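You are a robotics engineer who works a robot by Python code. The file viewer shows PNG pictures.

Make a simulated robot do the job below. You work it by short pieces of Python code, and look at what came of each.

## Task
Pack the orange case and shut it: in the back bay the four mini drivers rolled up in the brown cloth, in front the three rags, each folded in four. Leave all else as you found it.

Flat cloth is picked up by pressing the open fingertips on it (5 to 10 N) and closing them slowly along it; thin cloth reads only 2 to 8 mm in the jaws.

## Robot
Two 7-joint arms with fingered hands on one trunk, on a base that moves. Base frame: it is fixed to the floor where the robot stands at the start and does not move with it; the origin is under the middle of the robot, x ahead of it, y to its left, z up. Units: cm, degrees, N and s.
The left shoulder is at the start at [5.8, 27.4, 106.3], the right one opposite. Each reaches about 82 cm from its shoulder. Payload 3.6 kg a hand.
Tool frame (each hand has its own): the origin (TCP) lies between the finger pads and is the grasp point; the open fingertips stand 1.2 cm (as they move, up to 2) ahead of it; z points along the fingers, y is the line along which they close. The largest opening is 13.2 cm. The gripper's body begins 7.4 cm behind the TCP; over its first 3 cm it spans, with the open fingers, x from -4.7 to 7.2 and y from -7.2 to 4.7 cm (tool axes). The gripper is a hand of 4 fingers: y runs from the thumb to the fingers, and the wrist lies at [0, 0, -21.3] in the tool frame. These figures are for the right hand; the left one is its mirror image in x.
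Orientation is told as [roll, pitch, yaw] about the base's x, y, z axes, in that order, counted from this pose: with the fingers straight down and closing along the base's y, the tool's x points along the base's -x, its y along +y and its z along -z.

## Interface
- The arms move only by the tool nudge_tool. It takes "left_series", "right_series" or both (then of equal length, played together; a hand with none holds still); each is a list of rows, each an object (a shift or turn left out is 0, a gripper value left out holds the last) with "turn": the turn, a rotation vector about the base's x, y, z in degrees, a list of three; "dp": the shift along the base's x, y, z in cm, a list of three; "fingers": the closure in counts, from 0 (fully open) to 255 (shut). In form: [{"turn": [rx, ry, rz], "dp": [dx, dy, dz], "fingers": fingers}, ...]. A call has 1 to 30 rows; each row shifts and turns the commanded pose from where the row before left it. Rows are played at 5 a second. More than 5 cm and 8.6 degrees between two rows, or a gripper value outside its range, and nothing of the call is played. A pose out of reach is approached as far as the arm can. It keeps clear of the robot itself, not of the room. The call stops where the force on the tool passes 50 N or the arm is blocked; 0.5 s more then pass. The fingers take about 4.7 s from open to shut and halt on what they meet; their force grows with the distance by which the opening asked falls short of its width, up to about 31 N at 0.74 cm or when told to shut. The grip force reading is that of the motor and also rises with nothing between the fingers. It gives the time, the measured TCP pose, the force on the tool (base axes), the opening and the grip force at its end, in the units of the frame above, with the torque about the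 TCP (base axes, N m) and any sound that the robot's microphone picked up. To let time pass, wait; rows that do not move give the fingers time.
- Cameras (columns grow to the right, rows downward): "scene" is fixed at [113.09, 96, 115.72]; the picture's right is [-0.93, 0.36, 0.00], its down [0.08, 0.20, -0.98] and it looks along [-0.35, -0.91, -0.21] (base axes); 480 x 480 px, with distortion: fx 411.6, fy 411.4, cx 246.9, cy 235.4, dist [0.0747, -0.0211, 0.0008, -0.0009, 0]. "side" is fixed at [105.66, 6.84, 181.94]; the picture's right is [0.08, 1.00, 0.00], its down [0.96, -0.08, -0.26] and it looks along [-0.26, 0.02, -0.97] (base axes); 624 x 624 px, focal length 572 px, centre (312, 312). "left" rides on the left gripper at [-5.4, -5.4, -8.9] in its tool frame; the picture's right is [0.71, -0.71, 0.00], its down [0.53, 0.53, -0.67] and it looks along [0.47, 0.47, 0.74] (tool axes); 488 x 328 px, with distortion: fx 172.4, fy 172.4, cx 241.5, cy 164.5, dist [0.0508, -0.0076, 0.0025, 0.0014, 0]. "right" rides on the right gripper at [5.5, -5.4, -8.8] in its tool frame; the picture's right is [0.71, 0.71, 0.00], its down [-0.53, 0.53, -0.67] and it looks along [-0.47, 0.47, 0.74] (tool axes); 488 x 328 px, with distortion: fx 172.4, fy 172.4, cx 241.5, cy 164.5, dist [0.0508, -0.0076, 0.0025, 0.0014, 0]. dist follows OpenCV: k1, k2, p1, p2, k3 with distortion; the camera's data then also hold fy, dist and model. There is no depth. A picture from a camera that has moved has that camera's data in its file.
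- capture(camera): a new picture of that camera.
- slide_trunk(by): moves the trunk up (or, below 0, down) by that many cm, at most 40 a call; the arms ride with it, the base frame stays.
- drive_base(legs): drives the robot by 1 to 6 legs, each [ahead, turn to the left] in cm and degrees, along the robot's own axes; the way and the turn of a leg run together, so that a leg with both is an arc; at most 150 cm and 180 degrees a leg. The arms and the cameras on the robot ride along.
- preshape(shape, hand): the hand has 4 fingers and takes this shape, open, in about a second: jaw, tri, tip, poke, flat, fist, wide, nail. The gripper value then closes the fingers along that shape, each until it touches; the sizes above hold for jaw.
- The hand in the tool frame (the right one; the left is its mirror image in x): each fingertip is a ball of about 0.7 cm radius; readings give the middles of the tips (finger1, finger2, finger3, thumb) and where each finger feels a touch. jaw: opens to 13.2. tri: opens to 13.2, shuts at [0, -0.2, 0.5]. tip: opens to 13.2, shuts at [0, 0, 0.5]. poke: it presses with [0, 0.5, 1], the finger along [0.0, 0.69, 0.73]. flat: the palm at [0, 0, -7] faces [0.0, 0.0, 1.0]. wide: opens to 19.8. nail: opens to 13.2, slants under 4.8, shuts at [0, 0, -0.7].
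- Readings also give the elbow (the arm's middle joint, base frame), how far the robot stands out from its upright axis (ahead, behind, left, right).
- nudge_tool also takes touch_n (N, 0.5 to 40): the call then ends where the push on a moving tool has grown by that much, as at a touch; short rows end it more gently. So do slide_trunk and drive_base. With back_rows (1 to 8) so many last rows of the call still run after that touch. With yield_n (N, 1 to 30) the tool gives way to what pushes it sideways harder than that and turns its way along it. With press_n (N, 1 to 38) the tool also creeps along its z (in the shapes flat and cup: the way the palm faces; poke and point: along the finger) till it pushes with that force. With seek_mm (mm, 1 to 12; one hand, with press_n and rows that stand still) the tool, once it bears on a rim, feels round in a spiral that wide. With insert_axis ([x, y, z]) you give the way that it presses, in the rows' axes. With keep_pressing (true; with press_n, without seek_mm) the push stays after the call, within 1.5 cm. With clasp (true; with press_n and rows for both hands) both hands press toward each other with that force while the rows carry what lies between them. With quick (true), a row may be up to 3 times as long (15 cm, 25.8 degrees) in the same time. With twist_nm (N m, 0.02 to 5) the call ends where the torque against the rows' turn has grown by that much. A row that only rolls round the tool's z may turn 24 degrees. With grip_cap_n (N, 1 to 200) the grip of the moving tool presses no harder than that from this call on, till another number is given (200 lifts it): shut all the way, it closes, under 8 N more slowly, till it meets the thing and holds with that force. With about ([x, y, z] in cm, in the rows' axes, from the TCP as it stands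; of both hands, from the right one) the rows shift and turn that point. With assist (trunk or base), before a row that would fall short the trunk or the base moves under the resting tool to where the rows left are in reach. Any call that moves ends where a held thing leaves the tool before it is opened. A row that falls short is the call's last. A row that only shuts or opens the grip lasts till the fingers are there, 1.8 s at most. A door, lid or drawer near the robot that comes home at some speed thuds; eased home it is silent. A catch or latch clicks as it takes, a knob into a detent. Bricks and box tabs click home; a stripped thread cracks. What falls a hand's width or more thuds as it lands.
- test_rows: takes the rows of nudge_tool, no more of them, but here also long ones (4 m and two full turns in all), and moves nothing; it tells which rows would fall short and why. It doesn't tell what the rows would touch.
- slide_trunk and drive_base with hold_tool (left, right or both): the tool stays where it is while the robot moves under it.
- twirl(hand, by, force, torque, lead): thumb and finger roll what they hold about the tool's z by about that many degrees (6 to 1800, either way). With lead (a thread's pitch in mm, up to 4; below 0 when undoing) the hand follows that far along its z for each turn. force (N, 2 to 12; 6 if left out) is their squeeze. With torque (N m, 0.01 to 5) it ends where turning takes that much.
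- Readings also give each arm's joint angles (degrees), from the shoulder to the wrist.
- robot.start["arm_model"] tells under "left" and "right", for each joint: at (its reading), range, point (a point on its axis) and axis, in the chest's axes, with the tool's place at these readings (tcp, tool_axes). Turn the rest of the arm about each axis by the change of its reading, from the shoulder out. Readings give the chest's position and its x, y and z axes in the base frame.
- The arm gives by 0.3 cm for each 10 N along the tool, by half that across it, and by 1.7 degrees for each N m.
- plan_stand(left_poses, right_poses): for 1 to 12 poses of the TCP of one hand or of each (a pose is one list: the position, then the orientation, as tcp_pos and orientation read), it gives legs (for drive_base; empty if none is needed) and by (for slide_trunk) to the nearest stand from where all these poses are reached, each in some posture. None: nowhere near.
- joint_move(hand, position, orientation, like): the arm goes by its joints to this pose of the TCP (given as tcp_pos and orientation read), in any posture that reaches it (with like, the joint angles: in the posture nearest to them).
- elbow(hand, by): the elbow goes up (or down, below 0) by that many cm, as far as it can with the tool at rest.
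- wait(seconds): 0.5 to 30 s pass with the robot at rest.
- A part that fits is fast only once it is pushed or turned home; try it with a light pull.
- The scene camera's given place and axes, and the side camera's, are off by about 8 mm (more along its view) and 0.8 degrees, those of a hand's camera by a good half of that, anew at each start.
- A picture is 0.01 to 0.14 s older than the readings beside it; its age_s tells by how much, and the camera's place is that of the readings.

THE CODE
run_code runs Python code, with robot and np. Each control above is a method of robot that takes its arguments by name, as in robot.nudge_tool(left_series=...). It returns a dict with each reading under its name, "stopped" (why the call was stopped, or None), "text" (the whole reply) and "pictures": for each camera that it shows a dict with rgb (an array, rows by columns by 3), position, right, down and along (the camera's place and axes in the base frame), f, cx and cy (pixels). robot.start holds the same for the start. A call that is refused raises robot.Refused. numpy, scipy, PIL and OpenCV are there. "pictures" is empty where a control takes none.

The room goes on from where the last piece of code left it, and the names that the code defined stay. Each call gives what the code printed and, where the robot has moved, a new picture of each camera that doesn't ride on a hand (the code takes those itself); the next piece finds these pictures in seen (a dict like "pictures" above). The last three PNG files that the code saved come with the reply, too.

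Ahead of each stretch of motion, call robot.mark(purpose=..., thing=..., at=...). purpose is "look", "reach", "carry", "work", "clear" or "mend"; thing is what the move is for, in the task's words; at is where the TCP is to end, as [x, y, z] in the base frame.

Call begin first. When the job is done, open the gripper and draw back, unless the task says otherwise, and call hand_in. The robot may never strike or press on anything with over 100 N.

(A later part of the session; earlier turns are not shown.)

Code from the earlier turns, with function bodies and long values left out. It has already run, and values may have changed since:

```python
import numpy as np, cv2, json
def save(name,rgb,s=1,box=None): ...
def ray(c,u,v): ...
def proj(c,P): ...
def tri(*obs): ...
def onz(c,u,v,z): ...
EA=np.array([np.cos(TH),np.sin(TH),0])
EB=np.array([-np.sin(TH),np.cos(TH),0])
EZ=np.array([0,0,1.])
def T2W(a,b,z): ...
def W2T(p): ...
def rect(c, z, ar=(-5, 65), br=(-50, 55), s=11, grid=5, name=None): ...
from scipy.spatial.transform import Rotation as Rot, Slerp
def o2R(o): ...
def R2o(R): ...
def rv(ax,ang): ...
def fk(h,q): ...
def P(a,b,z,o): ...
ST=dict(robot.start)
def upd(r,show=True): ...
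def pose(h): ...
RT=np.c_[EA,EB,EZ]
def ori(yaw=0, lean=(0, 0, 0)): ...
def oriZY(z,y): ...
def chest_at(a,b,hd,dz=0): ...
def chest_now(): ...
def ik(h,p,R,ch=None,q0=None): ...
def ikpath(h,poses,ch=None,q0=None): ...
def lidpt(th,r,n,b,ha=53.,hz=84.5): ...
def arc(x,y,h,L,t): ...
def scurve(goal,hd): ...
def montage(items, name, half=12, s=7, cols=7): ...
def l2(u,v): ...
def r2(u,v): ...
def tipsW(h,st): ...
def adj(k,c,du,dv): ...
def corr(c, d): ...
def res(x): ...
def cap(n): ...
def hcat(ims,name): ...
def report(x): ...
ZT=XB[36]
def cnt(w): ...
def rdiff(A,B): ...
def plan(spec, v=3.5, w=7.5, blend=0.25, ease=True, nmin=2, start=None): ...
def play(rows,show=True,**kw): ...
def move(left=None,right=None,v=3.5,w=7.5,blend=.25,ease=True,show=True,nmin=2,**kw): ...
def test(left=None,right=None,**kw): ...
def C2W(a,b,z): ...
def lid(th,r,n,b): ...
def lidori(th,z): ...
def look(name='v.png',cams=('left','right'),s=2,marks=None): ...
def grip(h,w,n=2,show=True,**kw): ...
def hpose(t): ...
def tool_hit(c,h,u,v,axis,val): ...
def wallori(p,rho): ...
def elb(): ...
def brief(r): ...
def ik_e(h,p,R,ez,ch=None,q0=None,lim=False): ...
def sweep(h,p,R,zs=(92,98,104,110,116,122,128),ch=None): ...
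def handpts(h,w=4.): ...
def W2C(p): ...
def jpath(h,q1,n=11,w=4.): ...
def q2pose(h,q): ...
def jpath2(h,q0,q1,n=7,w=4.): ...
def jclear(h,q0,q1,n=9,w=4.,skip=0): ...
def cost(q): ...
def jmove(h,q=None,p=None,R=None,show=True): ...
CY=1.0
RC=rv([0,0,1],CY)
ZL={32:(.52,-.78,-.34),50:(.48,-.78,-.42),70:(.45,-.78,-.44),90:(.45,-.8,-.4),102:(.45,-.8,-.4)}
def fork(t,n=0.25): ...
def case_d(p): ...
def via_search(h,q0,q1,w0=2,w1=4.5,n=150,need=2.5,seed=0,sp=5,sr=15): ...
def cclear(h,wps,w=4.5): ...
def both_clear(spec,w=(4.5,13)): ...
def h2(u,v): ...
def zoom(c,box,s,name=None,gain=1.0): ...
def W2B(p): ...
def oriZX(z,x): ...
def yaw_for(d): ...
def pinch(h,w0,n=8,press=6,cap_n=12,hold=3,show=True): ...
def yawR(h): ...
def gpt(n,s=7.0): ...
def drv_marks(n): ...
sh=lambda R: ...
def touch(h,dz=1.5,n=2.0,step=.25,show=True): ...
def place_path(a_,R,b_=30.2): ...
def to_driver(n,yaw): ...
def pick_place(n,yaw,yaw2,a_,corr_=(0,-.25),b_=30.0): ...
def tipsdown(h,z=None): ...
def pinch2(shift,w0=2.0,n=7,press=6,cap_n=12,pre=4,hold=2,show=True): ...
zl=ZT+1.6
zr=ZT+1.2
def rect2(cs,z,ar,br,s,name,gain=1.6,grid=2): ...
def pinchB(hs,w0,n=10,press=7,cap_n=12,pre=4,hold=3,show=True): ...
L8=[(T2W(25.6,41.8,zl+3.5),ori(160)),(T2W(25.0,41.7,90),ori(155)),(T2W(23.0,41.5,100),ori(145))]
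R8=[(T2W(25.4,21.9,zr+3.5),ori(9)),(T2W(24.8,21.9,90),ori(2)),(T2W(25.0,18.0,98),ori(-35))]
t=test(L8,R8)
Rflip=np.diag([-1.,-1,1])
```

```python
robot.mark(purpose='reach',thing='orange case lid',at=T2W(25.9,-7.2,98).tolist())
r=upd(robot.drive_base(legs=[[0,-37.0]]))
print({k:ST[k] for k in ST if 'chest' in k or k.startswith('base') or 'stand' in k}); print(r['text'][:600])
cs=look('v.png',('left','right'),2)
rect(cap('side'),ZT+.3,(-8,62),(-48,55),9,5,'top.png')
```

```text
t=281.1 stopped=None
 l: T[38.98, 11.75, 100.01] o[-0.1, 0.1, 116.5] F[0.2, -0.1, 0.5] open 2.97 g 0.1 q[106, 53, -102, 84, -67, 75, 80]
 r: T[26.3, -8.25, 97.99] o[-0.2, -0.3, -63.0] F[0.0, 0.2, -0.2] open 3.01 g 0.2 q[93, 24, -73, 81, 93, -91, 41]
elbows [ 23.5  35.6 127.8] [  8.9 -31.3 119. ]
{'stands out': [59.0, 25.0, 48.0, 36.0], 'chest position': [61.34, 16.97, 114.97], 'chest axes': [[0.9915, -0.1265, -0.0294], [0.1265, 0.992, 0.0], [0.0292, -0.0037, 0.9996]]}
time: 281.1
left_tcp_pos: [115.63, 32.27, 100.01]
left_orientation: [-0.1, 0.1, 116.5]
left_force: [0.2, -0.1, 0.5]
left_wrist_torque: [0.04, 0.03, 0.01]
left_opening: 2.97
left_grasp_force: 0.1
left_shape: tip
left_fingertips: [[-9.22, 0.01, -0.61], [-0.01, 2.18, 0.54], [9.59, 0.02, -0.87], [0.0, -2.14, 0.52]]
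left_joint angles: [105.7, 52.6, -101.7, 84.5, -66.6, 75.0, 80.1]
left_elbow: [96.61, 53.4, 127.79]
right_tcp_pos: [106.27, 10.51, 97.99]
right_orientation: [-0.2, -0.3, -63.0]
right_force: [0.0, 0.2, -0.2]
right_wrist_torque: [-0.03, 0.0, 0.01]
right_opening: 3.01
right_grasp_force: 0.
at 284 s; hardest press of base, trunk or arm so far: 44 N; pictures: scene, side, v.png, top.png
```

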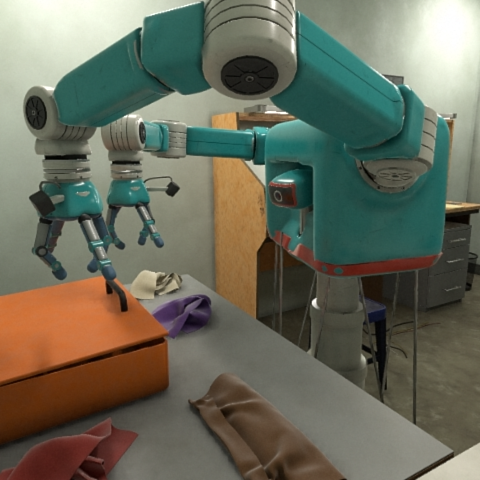

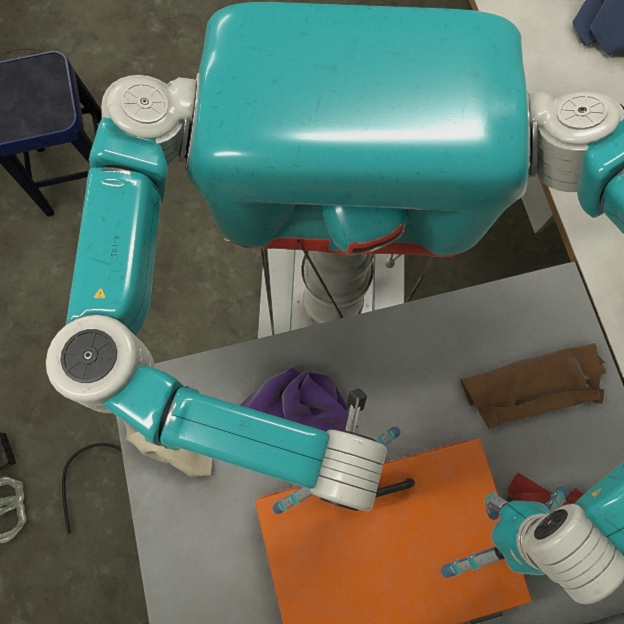

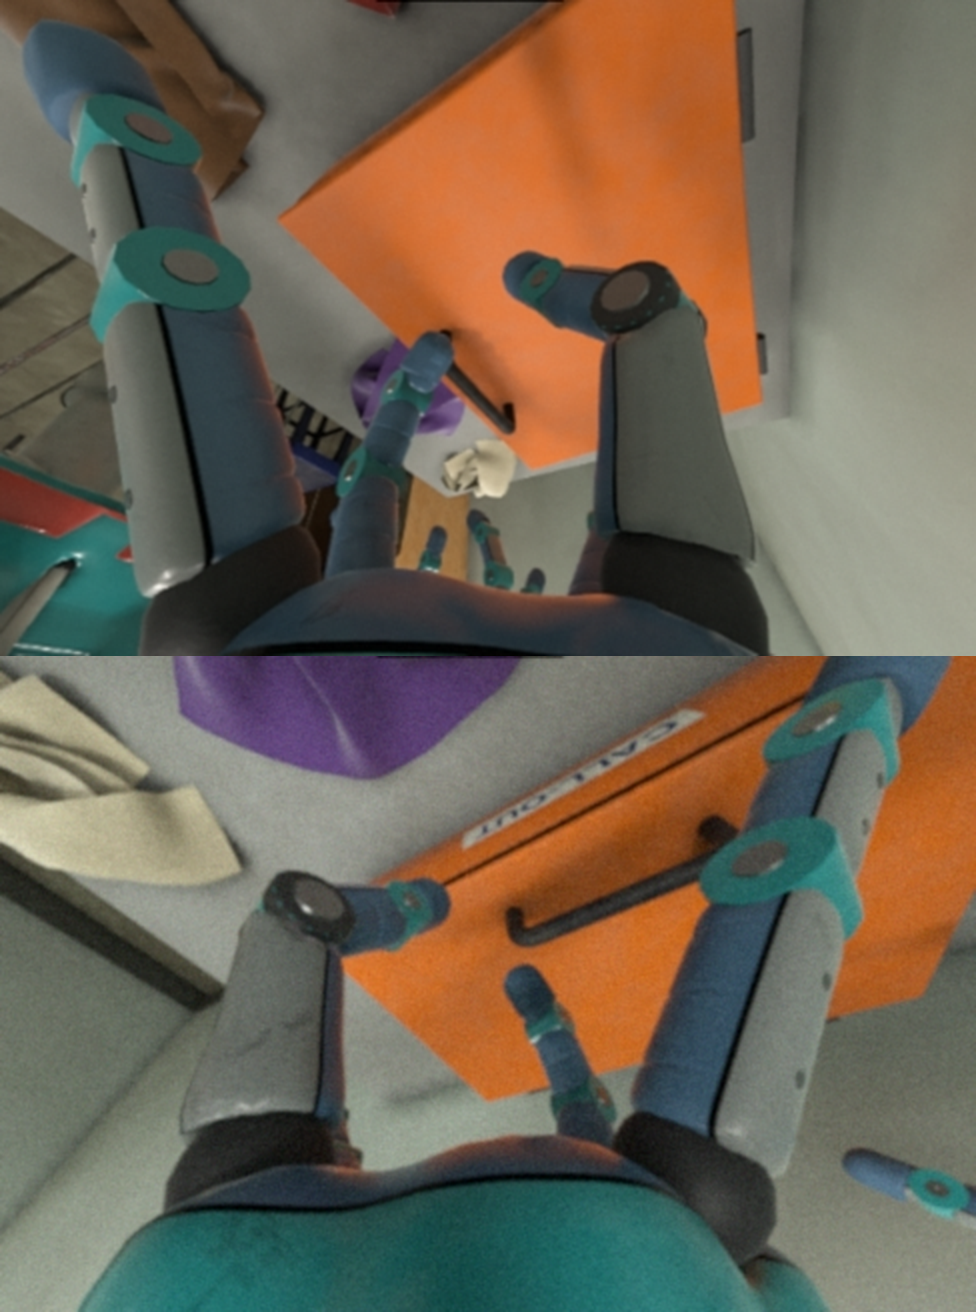

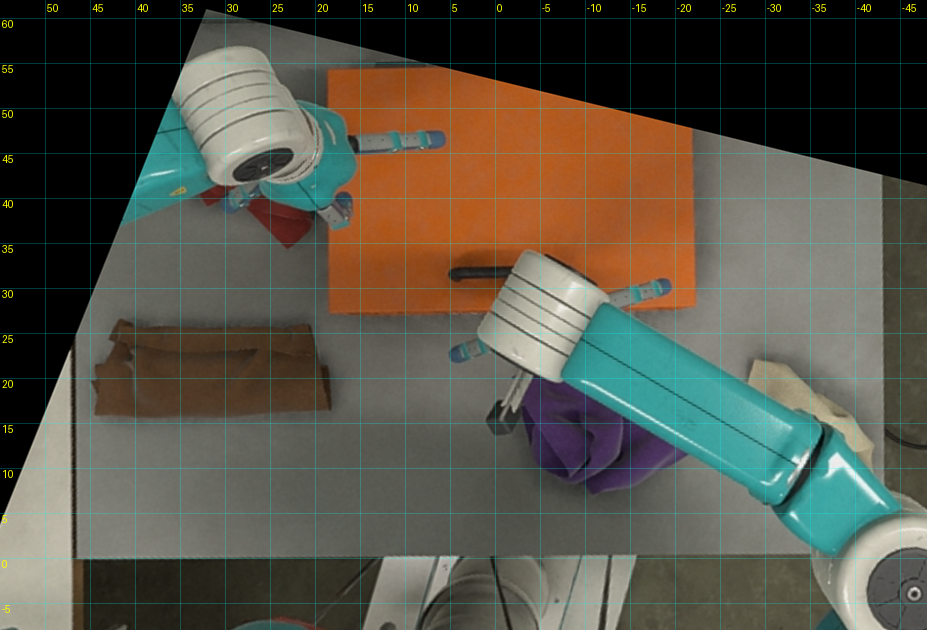

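```python
mk=[lid(2,25.3,.55,18.5),lid(2,25.3,.55,-18.5),lid(2,0,.55,18.5),lid(2,0,.55,-18.5),lid(2,21.8,3.8,5.5),lid(2,21.8,3.8,-5.5)]+[T2W(a,b,ZT) for a in(59,61,63) for b in(-20,0,20)]
cs=look('v.png',('left','right'),2,mk)
def forkF(t,n=.25):
    p,R=fork(t,n);return p,R@Rflip
for nm,fk_ in(('orig',fork),('flip',forkF)):
    for t in(32,60,90,100,105):
        LIDTH=t;p,R=fk_(t);H=handpts('left',4.5);P=p+H[:,:3]@R.T
        print(nm,t,'lid clear',np.round([case_d(a)-r for a,r in zip(P,H[:,3])],1),'max a',(np.array([W2T(a)[0] for a in P])+H[:,3]).max().round(1))
LIDTH=2
```

```text
orig 32 lid clear [ 1.9  1.9  2.9  2.8  2.9  3.7  3.3  3.1  0.6  6.8  6.8 11.9] max a 40.2
orig 60 lid clear [ 1.9  1.8  2.2  3.3  2.8  3.8  3.2  3.1  0.6  7.3  6.9 12. ] max a 45.6
orig 90 lid clear [ 1.8  1.4  1.6  3.8  1.3  4.7  2.5  3.2  1.4  7.9  7.5 12.5] max a 56.3
orig 100 lid clear [ 1.7  1.2  1.6  3.9  0.5  5.   2.2  3.2  1.7  8.   7.8 12.8] max a 60.1
orig 105 lid clear [ 1.7  1.2  1.6  3.9  0.1  5.1  2.   3.2  1.9  8.1  8.  13. ] max a 61.9
flip 32 lid clear [ 1.9  1.9  2.8  2.9  3.7  2.9  3.1  3.3  0.6  7.8  6.8 11.9] max a 40.2
flip 60 lid clear [ 1.8  1.9  3.3  2.2  3.8  2.8  3.1  3.2  0.6  7.6  6.9 12. ] max a 45.6
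flip 90 lid clear [ 1.4  1.8  3.8  1.6  4.7  1.3  3.2  2.5  1.4  7.7  7.5 12.5] max a 56.3
flip 100 lid clear [ 1.2  1.7  3.9  1.6  5.   0.5  3.2  2.2  1.7  7.7  7.8 12.8] max a 60.1
flip 105 lid clear [ 1.2  1.7  3.9  1.6  5.1  0.1  3.2  2.   1.9  7.6  8.  13. ] max a 61.9
at 284 s; hardest press of base, trunk or arm so far: 44 N; pictures: v.png
```

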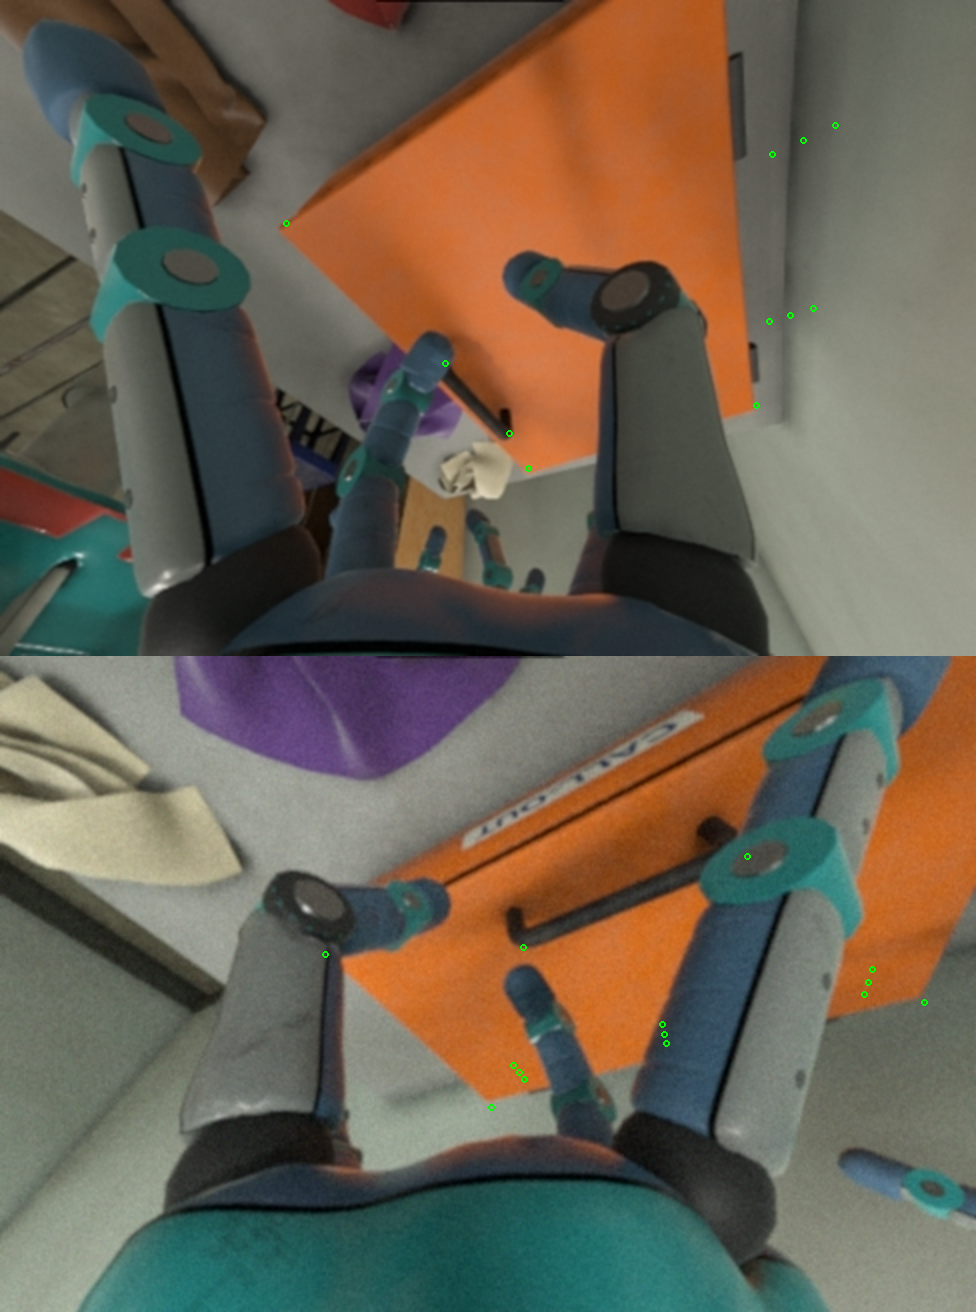

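```python
r=upd(robot.test_rows(left_series=[{'dp':[0,0,0]}]),False) if False else None
print(W2T(cs['left']['position']).round(2), W2T(pose('left')[0]+pose('left')[1]@np.array([-5.4,-5.4,-8.9])).round(2))
p,R=forkF(32);SB=(p-7.5*R[:,2],R);print(W2T(SB[0]).round(1),R2o(R).round(1), np.linalg.norm(rdiff(pose('left')[1],R)))
for ez in(104,108,112,116,120):
    q=[30,65,-35,131,-135,30,53];out=[]
    for P in [SB]+[forkF(t) for t in(32,50,70,95)]:
        q,e,el,mg=ik_e('left',P[0],P[1],ez,None,q);out.append((np.round(q).astype(int).tolist(),round(e,1),round(mg)))
    print(ez,*out,sep='\n   ')
test(left=[SB]+[forkF(t) for t in(32,50,70,95)])
```

```text
[ 42.66  18.51 108.64] [ 42.5   18.53 108.91]
[ 29.7  19.2 100.9] [-68.   24.5  53.3] 82.3139035270907
104
   ([-3, 70, -3, 138, -121, 31, 39], np.float64(0.0), 6)
   ([19, 68, -28, 130, -141, 29, 57], np.float64(0.0), 14)
   ([28, 64, -19, 122, -113, 44, 50], np.float64(0.0), 22)
   ([39, 56, -15, 105, -102, 54, 51], np.float64(0.0), 39)
   ([50, 44, -9, 77, -100, 61, 53], np.float64(0.0), 54)
108
   ([-2, 78, -8, 139, -128, 24, 50], np.float64(0.0), 5)
   ([26, 75, -39, 131, -152, 24, 73], np.float64(0.0), 12)
   ([33, 71, -28, 122, -114, 35, 55], np.float64(0.0), 22)
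   ([43, 65, -25, 105, -97, 45, 53], np.float64(0.0), 39)
   ([54, 54, -26, 77, -86, 49, 54], np.float64(0.0), 66)
112
   ([1, 86, -14, 139, -142, 18, 67], np.float64(0.0), 5)
   ([37, 81, -53, 131, -170, 21, 95], np.float64(0.0), -6)
   ([40, 78, -39, 122, -116, 28, 62], np.float64(0.0), 22)
   ([49, 72, -37, 105, -92, 36, 54], np.float64(0.0), 39)
   ([60, 62, -42, 77, -73, 40, 51], np.float64(0.0), 67)
116
   ([9, 93, -25, 139, -167, 14, 96], np.float64(0.0), -3)
   ([53, 85, -72, 132, -190, 21, 119], np.float64(0.0), -26)
   ([51, 83, -54, 123, -121, 20, 72], np.float64(0.0), 21)
   ([59, 78, -52, 106, -86, 27, 54], np.float64(0.0), 38)
   ([69, 67, -59, 78, -57, 31, 45], np.float64(0.0), 66)
120
   ([30, 100, -51, 140, -201, 15, 131], np.float64(0.0), -37)
   ([73, 86, -97, 132, -209, 24, 142], np.float64(0.0), -45)
   ([68, 87, -75, 123, -135, 14, 90], np.float64(0.0), 21)
   ([72, 81, -70, 106, -78, 19, 51], np.float64(0.0), 38)
   ([80, 70, -79, 78, -36, 25, 32], np.float64(0.0), 66)
23 rows: every row is in reach
left fingertips at the last pose, as now bent (base frame): [[129.0, 40.7, 100.3], [129.2, 35.0, 108.1], [131.6, 33.6, 117.6], [132.8, 37.6, 108.6]]
at 284 s; hardest press of base, trunk or arm so far: 44 N; pictures: scene, side
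```

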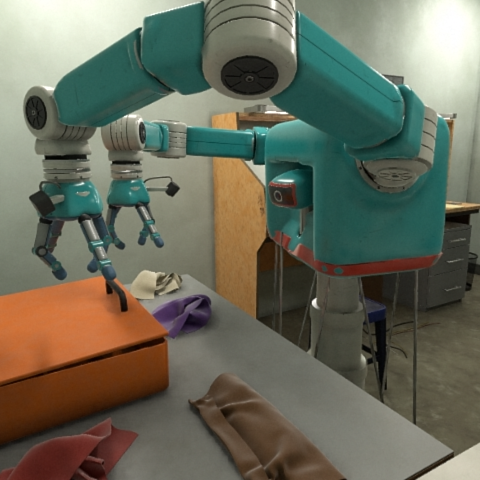

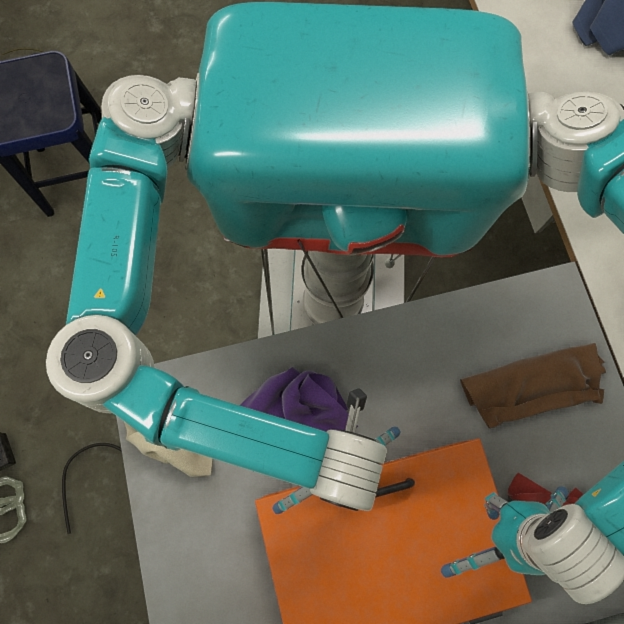

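```python
ZL0=dict(ZL)
ZL={32:(0.39,-0.88,-0.27),50:(0.40,-0.84,-0.37),70:(0.40,-0.81,-0.43),90:(0.40,-0.80,-0.45),102:(0.40,-0.80,-0.45)}
p,R=forkF(32);SB=(p-6.0*R[:,2],R);print(W2T(SB[0]).round(1),R2o(R).round(1), np.linalg.norm(rdiff(pose('left')[1],R)))
H=handpts('left',4.5)
for t in(32,50,70,85,95):
    LIDTH=t;p,R=forkF(t);P=p+H[:,:3]@R.T
    print(t,'lid clear',np.round([case_d(a)-r for a,r in zip(P,H[:,3])],1),'max a',(np.array([W2T(a)[0] for a in P])+H[:,3]).max().round(1))
for t in(5,15,25,32,36):
    LIDTH=t;P=SB[0]+H[:,:3]@SB[1].T;print('standby vs lid',t,min(case_d(a)-r for a,r in zip(P,H[:,3])).round(1))
LIDTH=2
for ez in(106,112,118,124):
    q=[30,65,-35,131,-135,30,53] if ez<120 else [100,80,-110,125,-40,-20,-20];out=[]
    for P in [SB]+[forkF(t) for t in(32,50,70,95)]:
        q,e,el,mg=ik_e('left',P[0],P[1],ez,None,q);out.append((np.round(q).astype(int).tolist(),float(round(e,1)),round(mg)))
    print(ez,*out,sep='\n   ')
# follow the straight path with small steps to see where a least-motion solver goes
p0,R0_=pose('left');S=Slerp([0,1],Rot.from_matrix([R0_,SB[1]]))
ikpath('left',[(p0+(SB[0]-p0)*s,S(s).as_matrix()) for s in np.linspace(.1,1,10)]+[forkF(t) for t in(32,40,50,60,70,80,95)])
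```

```text
[31.3 18.6 99.9] [-72.2  27.8  42.5] 89.15468460604902
32 lid clear [ 1.9  1.9  2.8  2.9  4.6  1.6  3.2  2.7  0.9  7.9  7.1 12.2] max a 41.1
50 lid clear [ 1.9  1.9  3.   2.6  4.2  2.2  3.2  3.   0.8  7.8  7.  12.1] max a 43.8
70 lid clear [ 1.7  1.9  3.4  2.1  4.2  2.3  3.2  3.   0.8  7.7  7.  12.1] max a 49.3
85 lid clear [ 1.5  1.9  3.7  1.7  4.4  1.9  3.2  2.8  1.1  7.7  7.2 12.3] max a 54.4
95 lid clear [ 1.4  1.8  3.8  1.6  4.6  1.4  3.2  2.6  1.3  7.7  7.5 12.5] max a 58.2
standby vs lid 5 8.1
standby vs lid 15 4.2
standby vs lid 25 1.7
standby vs lid 32 2.7
standby vs lid 36 1.8
106
   ([2, 74, -11, 128, -82, 19, 0], 0.0, 16)
   ([21, 72, -32, 124, -106, 14, 24], 0.0, 20)
   ([29, 68, -23, 118, -98, 34, 38], 0.0, 26)
   ([41, 60, -20, 102, -93, 50, 46], 0.0, 42)
   ([54, 46, -13, 73, -95, 63, 50], 0.0, 52)
112
   ([9, 86, -25, 128, -56, 7, -20], 0.0, 16)
   ([36, 82, -54, 124, 4, -3, -80], 0.0, 20)
   ([39, 78, -40, 118, 85, -21, -139], 0.0, 26)
   ([50, 72, -37, 103, 97, -36, -134], 0.0, 38)
   ([61, 60, -40, 74, 107, -47, -132], 0.0, 40)
118
   ([32, 96, -55, 129, -115, -9, 42], 0.0, 15)
   ([62, 86, -87, 125, -74, -13, 3], 0.0, 19)
   ([59, 86, -66, 119, -92, 9, 45], 0.0, 25)
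   ([65, 80, -61, 103, -68, 24, 39], 0.0, 41)
   ([75, 67, -67, 74, -48, 35, 38], 0.0, 70)
124
   ([89, 96, -121, 130, -98, -23, 27], 0.0, 14)
   ([94, 82, -125, 124, -79, -28, 13], 0.0, 20)
   ([89, 87, -103, 119, -88, -5, 45], 0.0, 25)
   ([89, 82, -94, 104, -36, 13, 13], 0.0, 40)
   ([94, 69, -100, 74, -12, 28, 15], 0.0, 47)
l [ 38.2  12.4 100. ] err 0.0 0.0 [ 106   59 -101   95  -73   67   81] elbow [ 23.  39. 128.]
l [ 37.4  13.1 100. ] err 0.0 0.0 [ 105   65 -101  105  -80   59   82] elbow [ 21.  42. 128.]
l [ 36.7  13.8 100. ] err 0.0 0.0 [ 104   71 -101  113  -88   52   83] elbow [ 20.  45. 128.]
l [ 35.9  14.5 100. ] err 0.0 0.0 [ 102   77 -101  120  -97   44   84] elbow [ 18.  48. 127.]
l [ 35.1  15.2 100. ] err 0.0 0.0 [  98   83 -101  126 -107   37   84] elbow [ 17.  51. 126.]
l [ 34.3  15.9 100. ] err 0.0 0.0 [  93   88 -100  130 -118   29   86] elbow [ 15.  53. 125.]
l [ 33.6  16.5 100. ] err 0.0 0.0 [  85   92  -97  132 -132   20   89] elbow [ 13.  55. 124.]
l [ 32.8  17.2 100. ] err 0.0 0.0 [  70   96  -86  133 -149   12   96] elbow [ 11.  57. 122.]
l [ 32.   17.9 100. ] err 0.0 0.0 [  40   95  -58  132 -162    4   98] elbow [  9.  59. 119.]
l [31.3 18.6 99.9] err 0.0 0.0 [  17   91  -36  129 -163   -4   89] elbow [  7.  60. 115.]
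l [33.7 13.4 98.3] err 0.0 0.0 [  35   81  -52  124 -162    3   86] elbow [ 12.  57. 112.]
l [ 35.5  13.4 100.8] err 0.0 0.0 [  50   86  -64  123 -153    3   91] elbow [ 13.  56. 116.]
l [ 38.3  13.4 103.5] err 0.0 0.0 [ 59  86 -66 119 -93   9  45] elbow [ 14.  55. 118.]
l [ 41.5  13.5 105.7] err 0.0 0.0 [ 59  83 -60 112 -77  18  39] elbow [ 16.  54. 117.]
l [ 45.1  13.6 107.3] err 0.0 0.0 [ 63  79 -58 103 -70  25  40] elbow [ 17.  52. 117.]
l [ 48.8  13.6 108.3] err 0.0 0.0 [ 65  74 -57  93 -65  31  41] elbow [ 19.  50. 117.]
l [ 54.7  13.7 108.5] err 0.0 0.0 [ 69  65 -56  74 -59  39  43] elbow [ 22.  46. 116.]
at 284 s; hardest press of base, trunk or arm so far: 44 N; pictures: none, as the robot has not moved
```

```python
ZL={32:(0.40,-0.68,-0.61),50:(0.40,-0.68,-0.61),70:(0.38,-0.70,-0.60),90:(0.36,-0.72,-0.58),102:(0.36,-0.72,-0.58)}
p,R=forkF(32);r32=RC@np.array([-np.cos(np.radians(32)),0,np.sin(np.radians(32))]);bC=RC@np.array([0,1.,0])
SB=(p+4.0*r32+5.0*bC,R);print(W2T(SB[0]).round(1),R2o(R).round(1), np.linalg.norm(rdiff(pose('left')[1],R)))
H=handpts('left',4.5)
for t in(32,50,70,85,95):
    LIDTH=t;p,R=forkF(t);P=p+H[:,:3]@R.T
    print(t,'lid clear',np.round([case_d(a)-r for a,r in zip(P,H[:,3])],1),'max a',(np.array([W2T(a)[0] for a in P])+H[:,3]).max().round(1))
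for t in(5,15,20,25,28,32,36):
    LIDTH=t;P=SB[0]+H[:,:3]@SB[1].T;print('standby vs lid',t,min(case_d(a)-r for a,r in zip(P,H[:,3])).round(1))
LIDTH=2
p0,R0_=pose('left');S=Slerp([0,1],Rot.from_matrix([R0_,SB[1]]))
ikpath('left',[(p0+(SB[0]-p0)*s,S(s).as_matrix()) for s in np.linspace(.2,1,5)]+[forkF(t) for t in(32,40,50,60,70,80,95)])
Hr=handpts('right',1);pr,Rr=hpose(32);Pr=pr+Hr[:,:3]@Rr.T;p,R=forkF(32);P=p+H[:,:3]@R.T
print('hands',(np.linalg.norm(P[:,None]-Pr[None],axis=2)-H[:,3:4]-Hr[:,3]).min().round(1))
ikpath('right',[hpose(t) for t in(2,15,25,30,32)])
```

```text
[ 31.   18.8 100.4] [-48.6  22.3  59.1] 69.2375061770846
32 lid clear [ 1.9  1.6  1.7  3.6  3.1  3.6  2.9  3.5  0.6  8.2  6.9 12. ] max a 39.8
50 lid clear [ 1.9  1.8  2.5  3.1  2.9  3.9  2.9  3.6  0.4  7.6  6.7 11.8] max a 43.1
70 lid clear [ 1.8  1.9  3.3  2.3  3.1  3.6  3.   3.5  0.5  7.3  6.7 11.8] max a 49.4
85 lid clear [ 1.6  1.9  3.6  1.7  3.5  3.2  3.   3.3  0.7  7.4  6.9 12. ] max a 54.5
95 lid clear [ 1.4  1.8  3.8  1.4  3.8  2.7  3.1  3.2  1.   7.5  7.1 12.2] max a 58.3
standby vs lid 5 9.0
standby vs lid 15 5.1
standby vs lid 20 3.5
standby vs lid 25 2.6
standby vs lid 28 2.7
standby vs lid 32 2.7
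standby vs lid 36 1.5
l [ 37.4  13.2 100.1] err 0.0 0.0 [ 106   63 -101  101  -76   64   80] elbow [ 22.  41. 128.]
l [ 35.8  14.6 100.2] err 0.0 0.0 [ 104   72 -101  115  -87   54   79] elbow [ 20.  46. 128.]
l [ 34.2  16.  100.3] err 0.0 0.0 [ 101   82 -101  125  -99   44   77] elbow [ 17.  50. 127.]
l [ 32.6  17.4 100.4] err 0.0 0.0 [  96   91 -102  132 -111   31   72] elbow [ 13.  54. 126.]
l [ 31.   18.8 100.4] err 0.0 0.0 [  91   99 -104  136 -120   16   64] elbow [ 10.  57. 125.]
l [33.7 13.4 98.3] err 0.0 0.0 [  82   85  -94  129 -134   22   80] elbow [ 16.  53. 122.]
l [ 35.5  13.4 100.8] err 0.0 0.0 [  89   86  -96  126 -120   20   74] elbow [ 16.  53. 124.]
l [ 38.3  13.4 103.5] err 0.0 0.0 [  92   85  -96  120 -100   21   64] elbow [ 16.  52. 125.]
l [ 41.5  13.5 105.7] err 0.0 0.0 [ 91  83 -91 112 -81  24  52] elbow [ 17.  51. 125.]
l [ 45.1  13.6 107.3] err 0.0 0.0 [ 89  80 -86 102 -69  29  45] elbow [ 18.  50. 124.]
l [ 48.8  13.6 108.3] err 0.0 0.0 [ 86  75 -81  91 -60  33  42] elbow [ 20.  48. 123.]
l [ 54.7  13.7 108.5] err 0.0 0.0 [ 85  66 -78  71 -51  41  40] elbow [ 22.  45. 121.]
hands 4.2
r [31.1 -2.5 90.2] err 0.0 0.0 [ 91   6 -77  54  89 -84  48] elbow [ 10. -22. 114.]
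r [32.7 -2.5 95. ] err 0.0 0.0 [ 96   4 -75  47  92 -88  44] elbow [ 10. -21. 117.]
r [34.6 -2.4 98.3] err 0.0 0.0 [101   0 -73  34  93 -91  36] elbow [ 10. -18. 119.]
r [35.8 -2.4 99.8] err 0.0 0.0 [105  -9 -72  13  94 -93  25] elbow [  9. -12. 119.]
r [ 36.3  -2.4 100.4] err 0.3 0.8 [106  -9 -74  11  97 -93  24] elbow [  8. -12. 120.]
at 284 s; hardest press of base, trunk or arm so far: 44 N; pictures: none, as the robot has not moved
```

```python
def hposeL(t,lean=None):
    lean=np.interp(t,[2,32],[4,9]) if lean is None else lean
    R=ori(-90+CY,(0,-lean,0));return (lid(t,21.8,3.8,0.2)+0.65*R[:,2],R)
print('z dir',(RT.T@hposeL(32)[1][:,2]).round(2))
for t in(2,15,25,30,32):
    LIDTH=t;p,R=hposeL(t);Hr=handpts('right',0.6);P=p+Hr[:,:3]@R.T;print(t,np.round([case_d(a)-r for a,r in zip(P,Hr[:,3])],1))
LIDTH=2
ikpath('right',[hposeL(t) for t in(2,15,25,30,32)])
SB=(SB[0]+.6*EA+.3*EB,SB[1])
Lp=[(SB[0],SB[1],4.5)];Rp=[(hposeL(2)[0]+3.6*EZ,hposeL(2)[1],3.6)]
t=test(Lp,Rp);both_clear({'left':Lp,'right':Rp},(4.5,3.6))
```

```text
z dir [ 0.16 -0.   -0.99]
2 [ 1.5  1.3  5.1  4.4  2.2  2.3  5.2  5.2  6.9  9.7 13.2 18.2]
15 [ 1.8  1.1  5.8  3.4  2.3  2.3  5.   5.1  6.4  8.6 12.4 17.3]
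25 [ 2.1  1.   6.2  2.5  2.3  2.3  4.7  4.8  5.7  7.6 11.5 16.4]
30 [ 2.2  1.   6.4  2.1  2.3  2.3  4.6  4.6  5.3  7.1 11.1 15.9]
32 [ 2.3  1.   6.4  1.9  2.3  2.3  4.5  4.5  5.1  6.9 10.9 15.8]
r [31.1 -2.5 90.2] err 0.0 0.0 [ 90   8 -78  61  86 -82  53] elbow [ 10. -24. 115.]
r [32.7 -2.5 95. ] err 0.0 0.0 [ 95   9 -76  58  87 -84  51] elbow [ 10. -23. 117.]
r [34.7 -2.4 98.3] err 0.0 0.0 [ 98   7 -74  52  88 -85  47] elbow [ 10. -22. 119.]
r [35.9 -2.4 99.8] err 0.0 0.0 [100   6 -73  47  89 -86  44] elbow [ 10. -21. 120.]
r [ 36.4  -2.4 100.4] err 0.0 0.0 [101   5 -73  44  89 -86  42] elbow [ 10. -20. 120.]
12 rows: every row is in reach
left fingertips at the last pose, as now bent (base frame): [[111.3, 46.1, 97.3], [105.9, 38.3, 98.6], [102.1, 31.3, 104.6], [109.0, 37.8, 101.6]]
right fingertips at the last pose, as now bent (base frame): [[108.3, 26.3, 94.6], [112.3, 17.3, 93.5], [111.7, 7.5, 94.9], [107.9, 16.6, 93.1]]
min hands, caseL, caseR, tableL, tableR [ 7.1 10.2  4.7 18.6 14.6]
at 284 s; hardest press of base, trunk or arm so far: 44 N; pictures: scene, side
```

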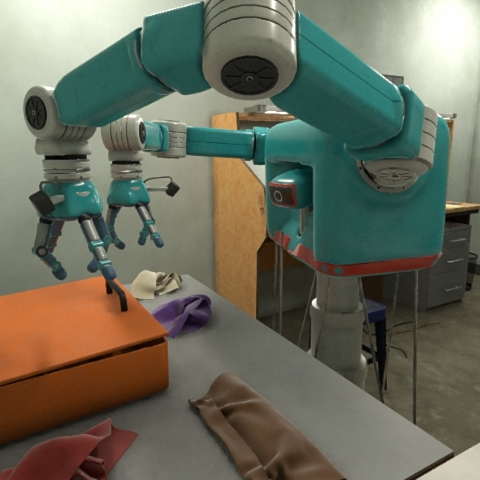

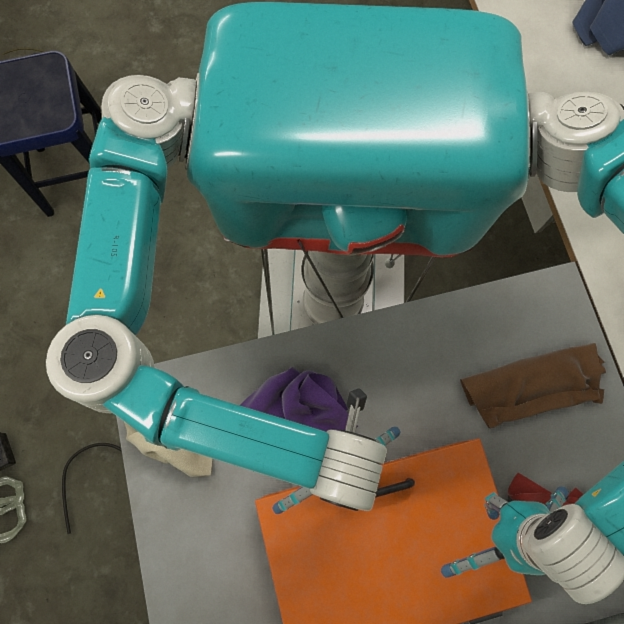

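```python
robot.mark(purpose='reach',thing='orange case lid',at=hposeL(2)[0].tolist())
r=move(Lp,Rp,w=6.5)
mk=[lid(2,21.8,3.8,b) for b in(-5,-2.5,0,2.5,5)]+[lid(2,25.3,.55,18.5)]
cs=look('v.png',('left','right'),2,mk)
```

```text
t=286.8 stopped=None
 l: T[31.56, 19.12, 100.51] o[-48.3, 22.1, 59.2] F[0.1, -0.3, 0.4] open 4.49 g 0.2 q[91, 99, -103, 135, -115, 16, 59]
 r: T[31.1, -2.45, 93.84] o[3.8, -0.4, -79.9] F[-0.2, 0.0, -0.2] open 3.56 g 0.2 q[93, 9, -75, 62, 87, -85, 53]
elbows [  9.8  56.7 125.2] [ 10.2 -23.8 116.5]
at 287 s; hardest press of base, trunk or arm so far: 44 N; pictures: scene, side, v.png
```

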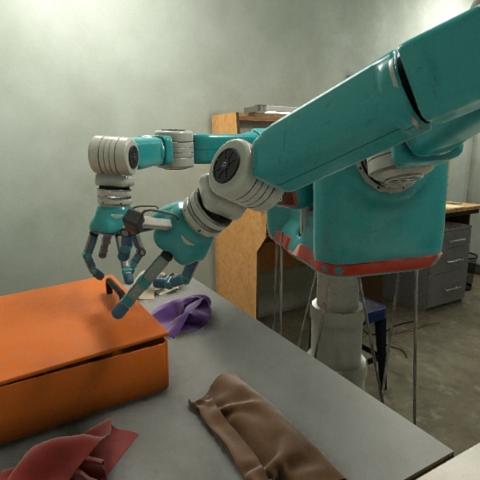

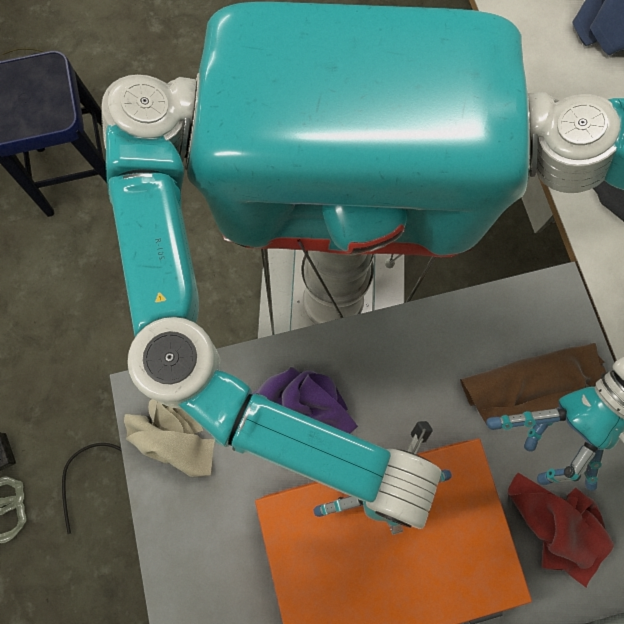

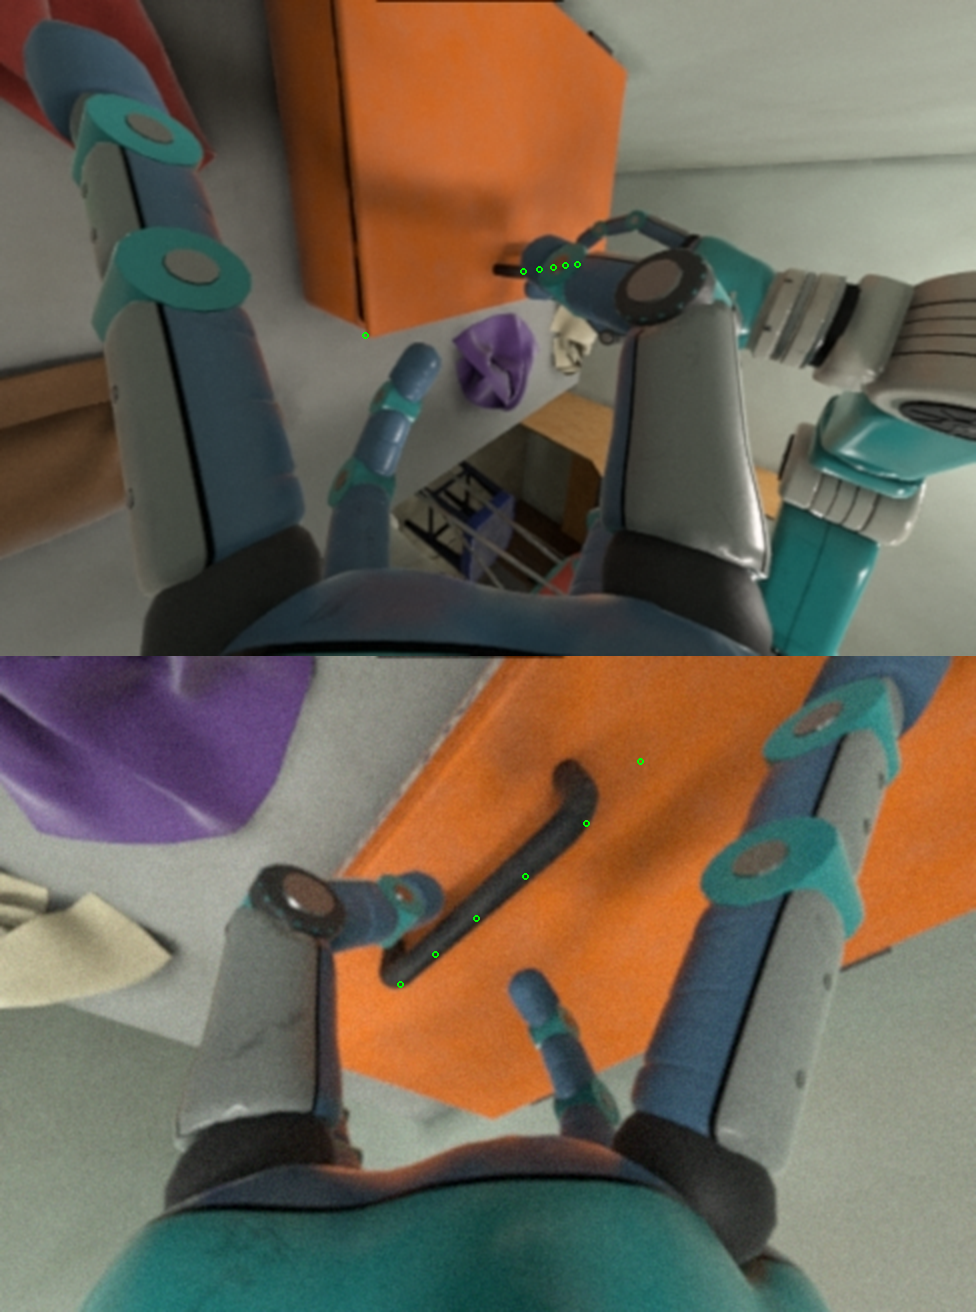

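```python
p,R=hposeL(2)
r=move(right=[(p-.15*EA-.1*EZ,R)],v=1.5,touch_n=4)
r=upd(robot.nudge_tool(right_series=[{'fingers':255},{'dp':[0,0,0]},{'dp':[0,0,0]}],grip_cap_n=10))
print(ST.get('right_fingertips'),r.get('right_touch'))
cs=look('v.png',('right',),2)
```

```text
t=288.8 stopped=None
 l: T[31.56, 19.13, 100.46] o[-48.8, 22.1, 59.0] F[0.1, -0.2, 0.7] open 4.49 g 0.0 q[90, 99, -103, 135, -117, 16, 60]
 r: T[30.97, -2.56, 90.15] o[4.1, 0.0, -79.8] F[0.2, 0.2, 0.0] open 3.56 g 0.0 q[90, 9, -77, 62, 85, -82, 53]
elbows [  9.8  56.8 125.1] [ 10.  -24.  114.3]
t=292.0 stopped=None
 l: T[31.55, 19.13, 100.47] o[-48.8, 22.1, 59.0] F[0.1, -0.1, 0.5] open 4.49 g 0.1 q[90, 99, -103, 135, -117, 16, 60]
 r: T[30.95, -2.52, 90.14] o[4.1, 0.1, -79.8] F[-2.1, 0.1, 0.0] open 0.0 g 10.1 q[90, 8, -77, 62, 85, -82, 53]
  left_mean force: [0.1, -0.08, 0.57]
  right_mean force: [-0.49, 0.12, 0.02]
elbows [  9.8  56.8 125.1] [ 10.  -24.  114.3]
[[7.79, 0.07, 0.28], [-0.05, 0.49, 0.43], [-7.89, 0.0, 0.25], [-0.04, -0.2, 0.55]] None
at 292 s; hardest press of base, trunk or arm so far: 44 N; pictures: scene, side, v.png
```

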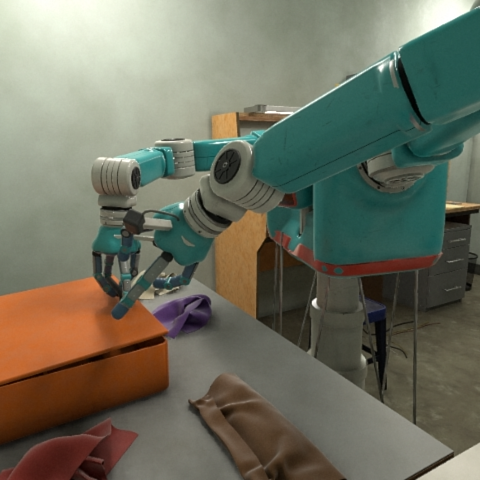

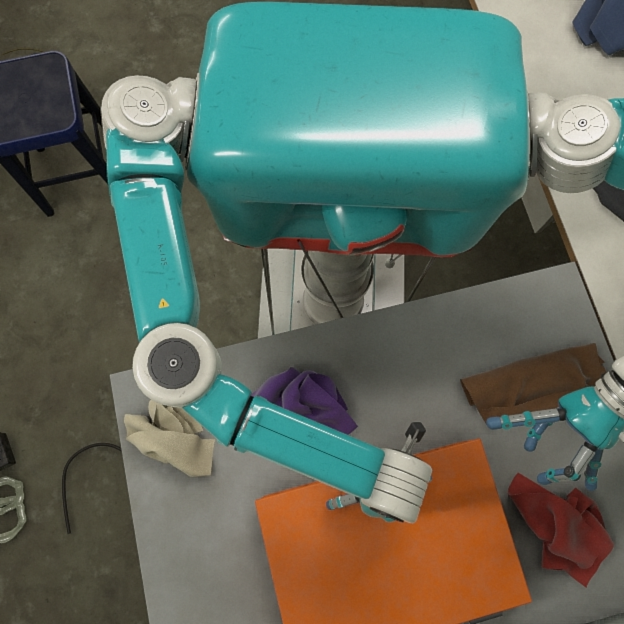

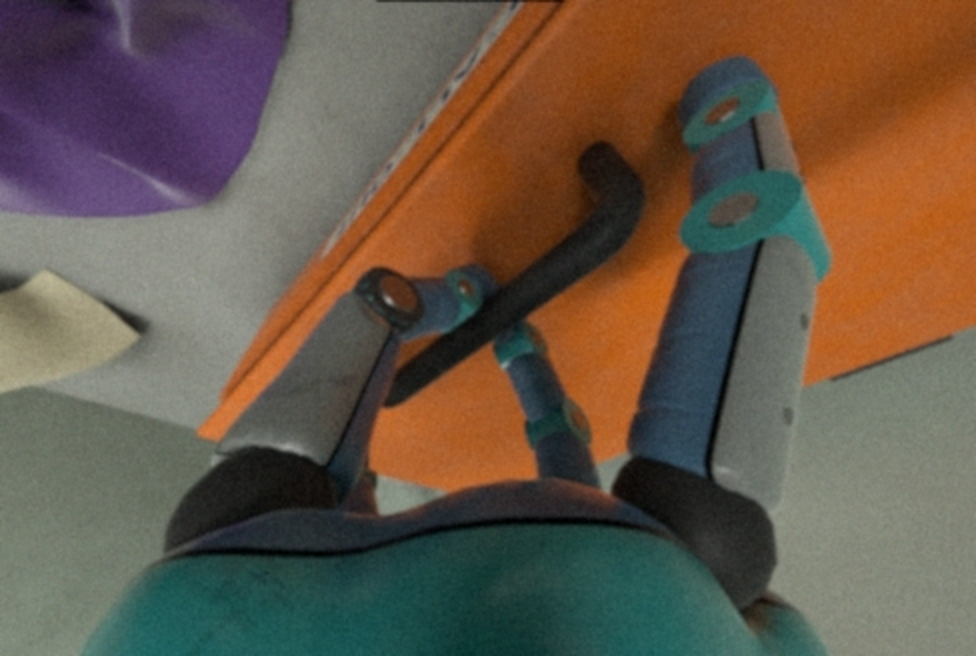

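```python
off=-.25*EA-.1*EZ
Rp=[(hposeL(t)[0]+off,hposeL(t)[1]) for t in(8,14,20,26,32)]
robot.mark(purpose='work',thing='orange case lid',at=Rp[-1][0].tolist())
r=move(right=Rp,v=1.4)
LIDTH=32
cs=look('v.png',('left','right'),2,[lid(32,25.3,.3,18.5),lid(32,22.3,.3,16),lid(32,12,.3,18.5)])
if not r['stopped'] and r['right_force'][2]<-2.5:
    p,R=forkF(32)
    robot.mark(purpose='reach',thing='orange case lid',at=p.tolist())
    r=move(left=[(p,R)],v=1.5,touch_n=6)
    cs2=look('v2.png',('left','right'),2,[lid(32,25.3,.3,18.5),lid(32,22.3,.3,16),lid(32,12,.3,18.5)])
```

```text
t=295.5 stopped=None
 l: T[31.6, 19.12, 100.43] o[-48.8, 22.1, 59.0] F[-0.2, -0.3, 0.2] open 4.49 g 0.2 q[94, 99, -107, 135, -118, 15, 61]
 r: T[36.14, -2.39, 100.35] o[9.0, 0.0, -79.9] F[1.6, 0.5, -2.5] open 0.0 g 9.7 q[101, 6, -72, 46, 88, -86, 44]
elbows [  9.8  56.7 125.4] [ 10.1 -20.4 120. ]
at 296 s; hardest press of base, trunk or arm so far: 44 N; pictures: scene, side, v.png
```

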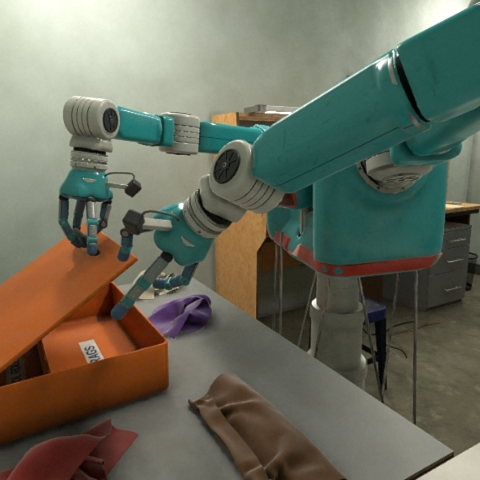

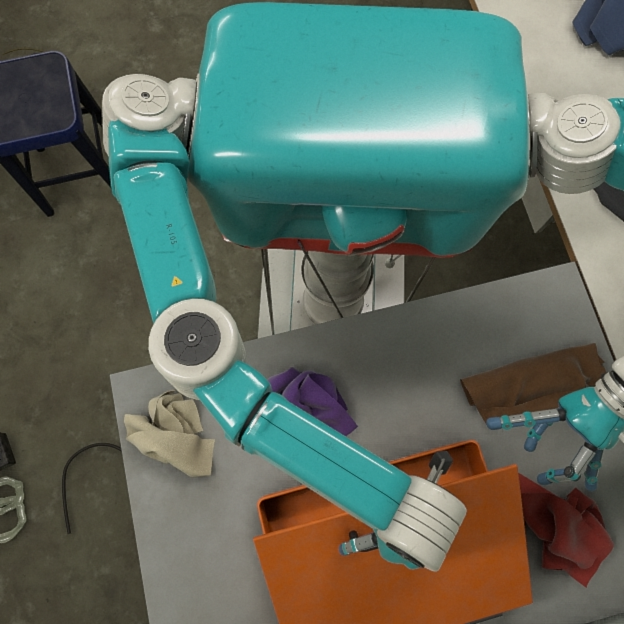

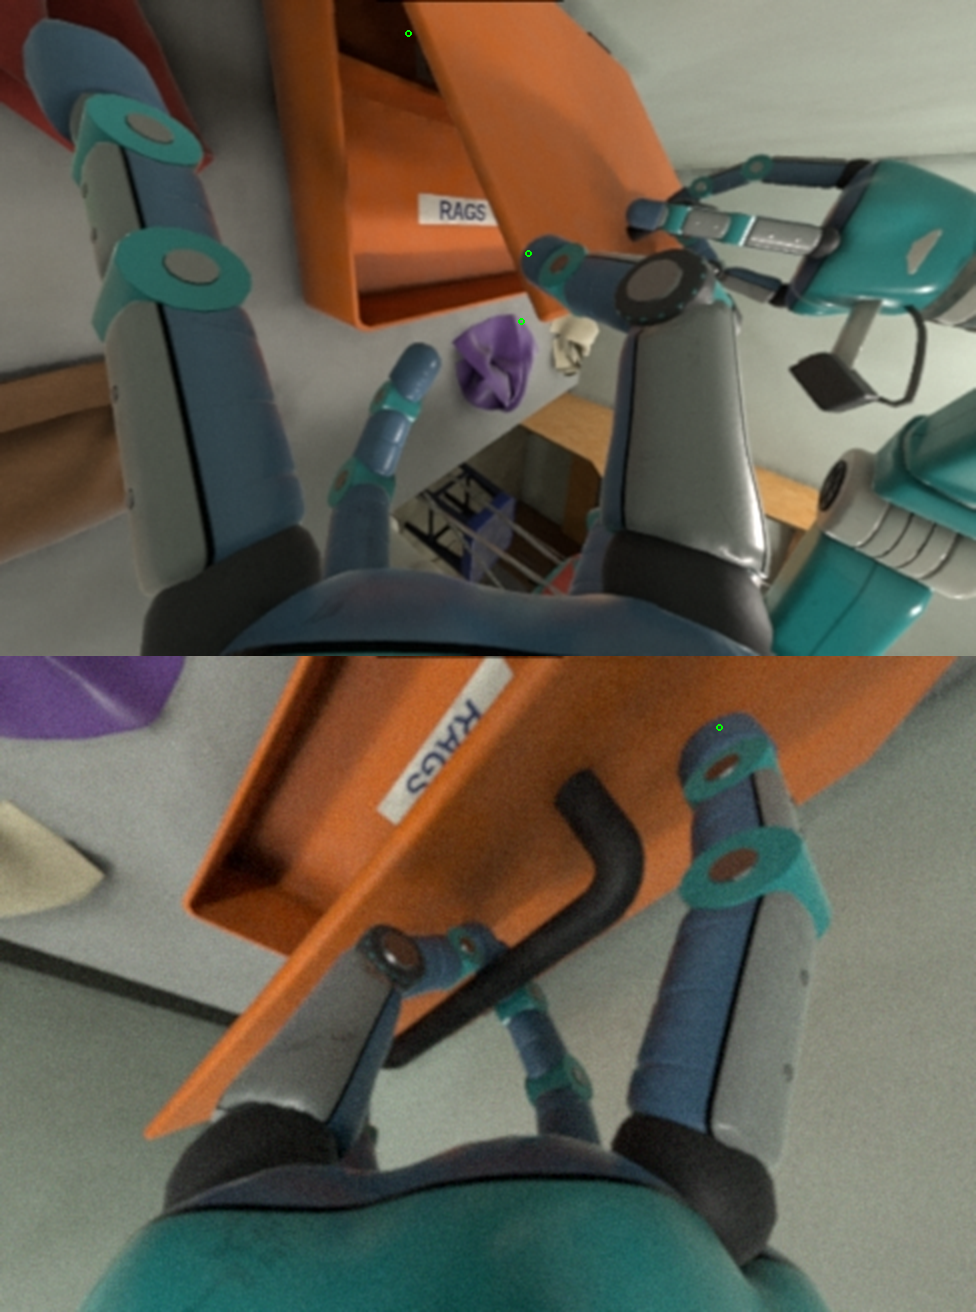

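```python
p,R=forkF(33.8)
robot.mark(purpose='reach',thing='orange case lid',at=p.tolist())
r=move(left=[(p,R)],v=1.6,touch_n=6)
if not r['stopped']:
    r=move(left=[forkF(39.0)],v=.6,touch_n=3.0)
cs=look('v.png',('left','right'),2)
```

```text
t=298.6 stopped=None
 l: T[34.07, 13.4, 98.96] o[-48.2, 23.3, 59.9] F[0.1, -0.3, 0.4] open 4.49 g 0.2 q[86, 86, -96, 129, -130, 21, 79]
 r: T[36.16, -2.37, 100.32] o[9.0, 0.0, -79.9] F[0.6, 0.1, -2.0] open 0.0 g 10.1 q[101, 5, -72, 46, 88, -86, 43]
elbows [ 15.7  52.8 123.3] [ 10.1 -20.4 120. ]
t=300.5 stopped=None
 l: T[35.3, 13.37, 100.54] o[-47.1, 26.3, 62.7] F[-0.1, -0.3, 0.3] open 4.49 g 0.1 q[90, 86, -98, 127, -121, 20, 75]
 r: T[36.15, -2.36, 100.33] o[9.0, 0.0, -79.9] F[0.8, -0.1, -2.2] open 0.0 g 10.4 q[101, 5, -72, 46, 88, -86, 43]
elbows [ 15.7  52.5 124.3] [ 10.1 -20.4 120. ]
at 301 s; hardest press of base, trunk or arm so far: 44 N; pictures: scene, side, v.png
```

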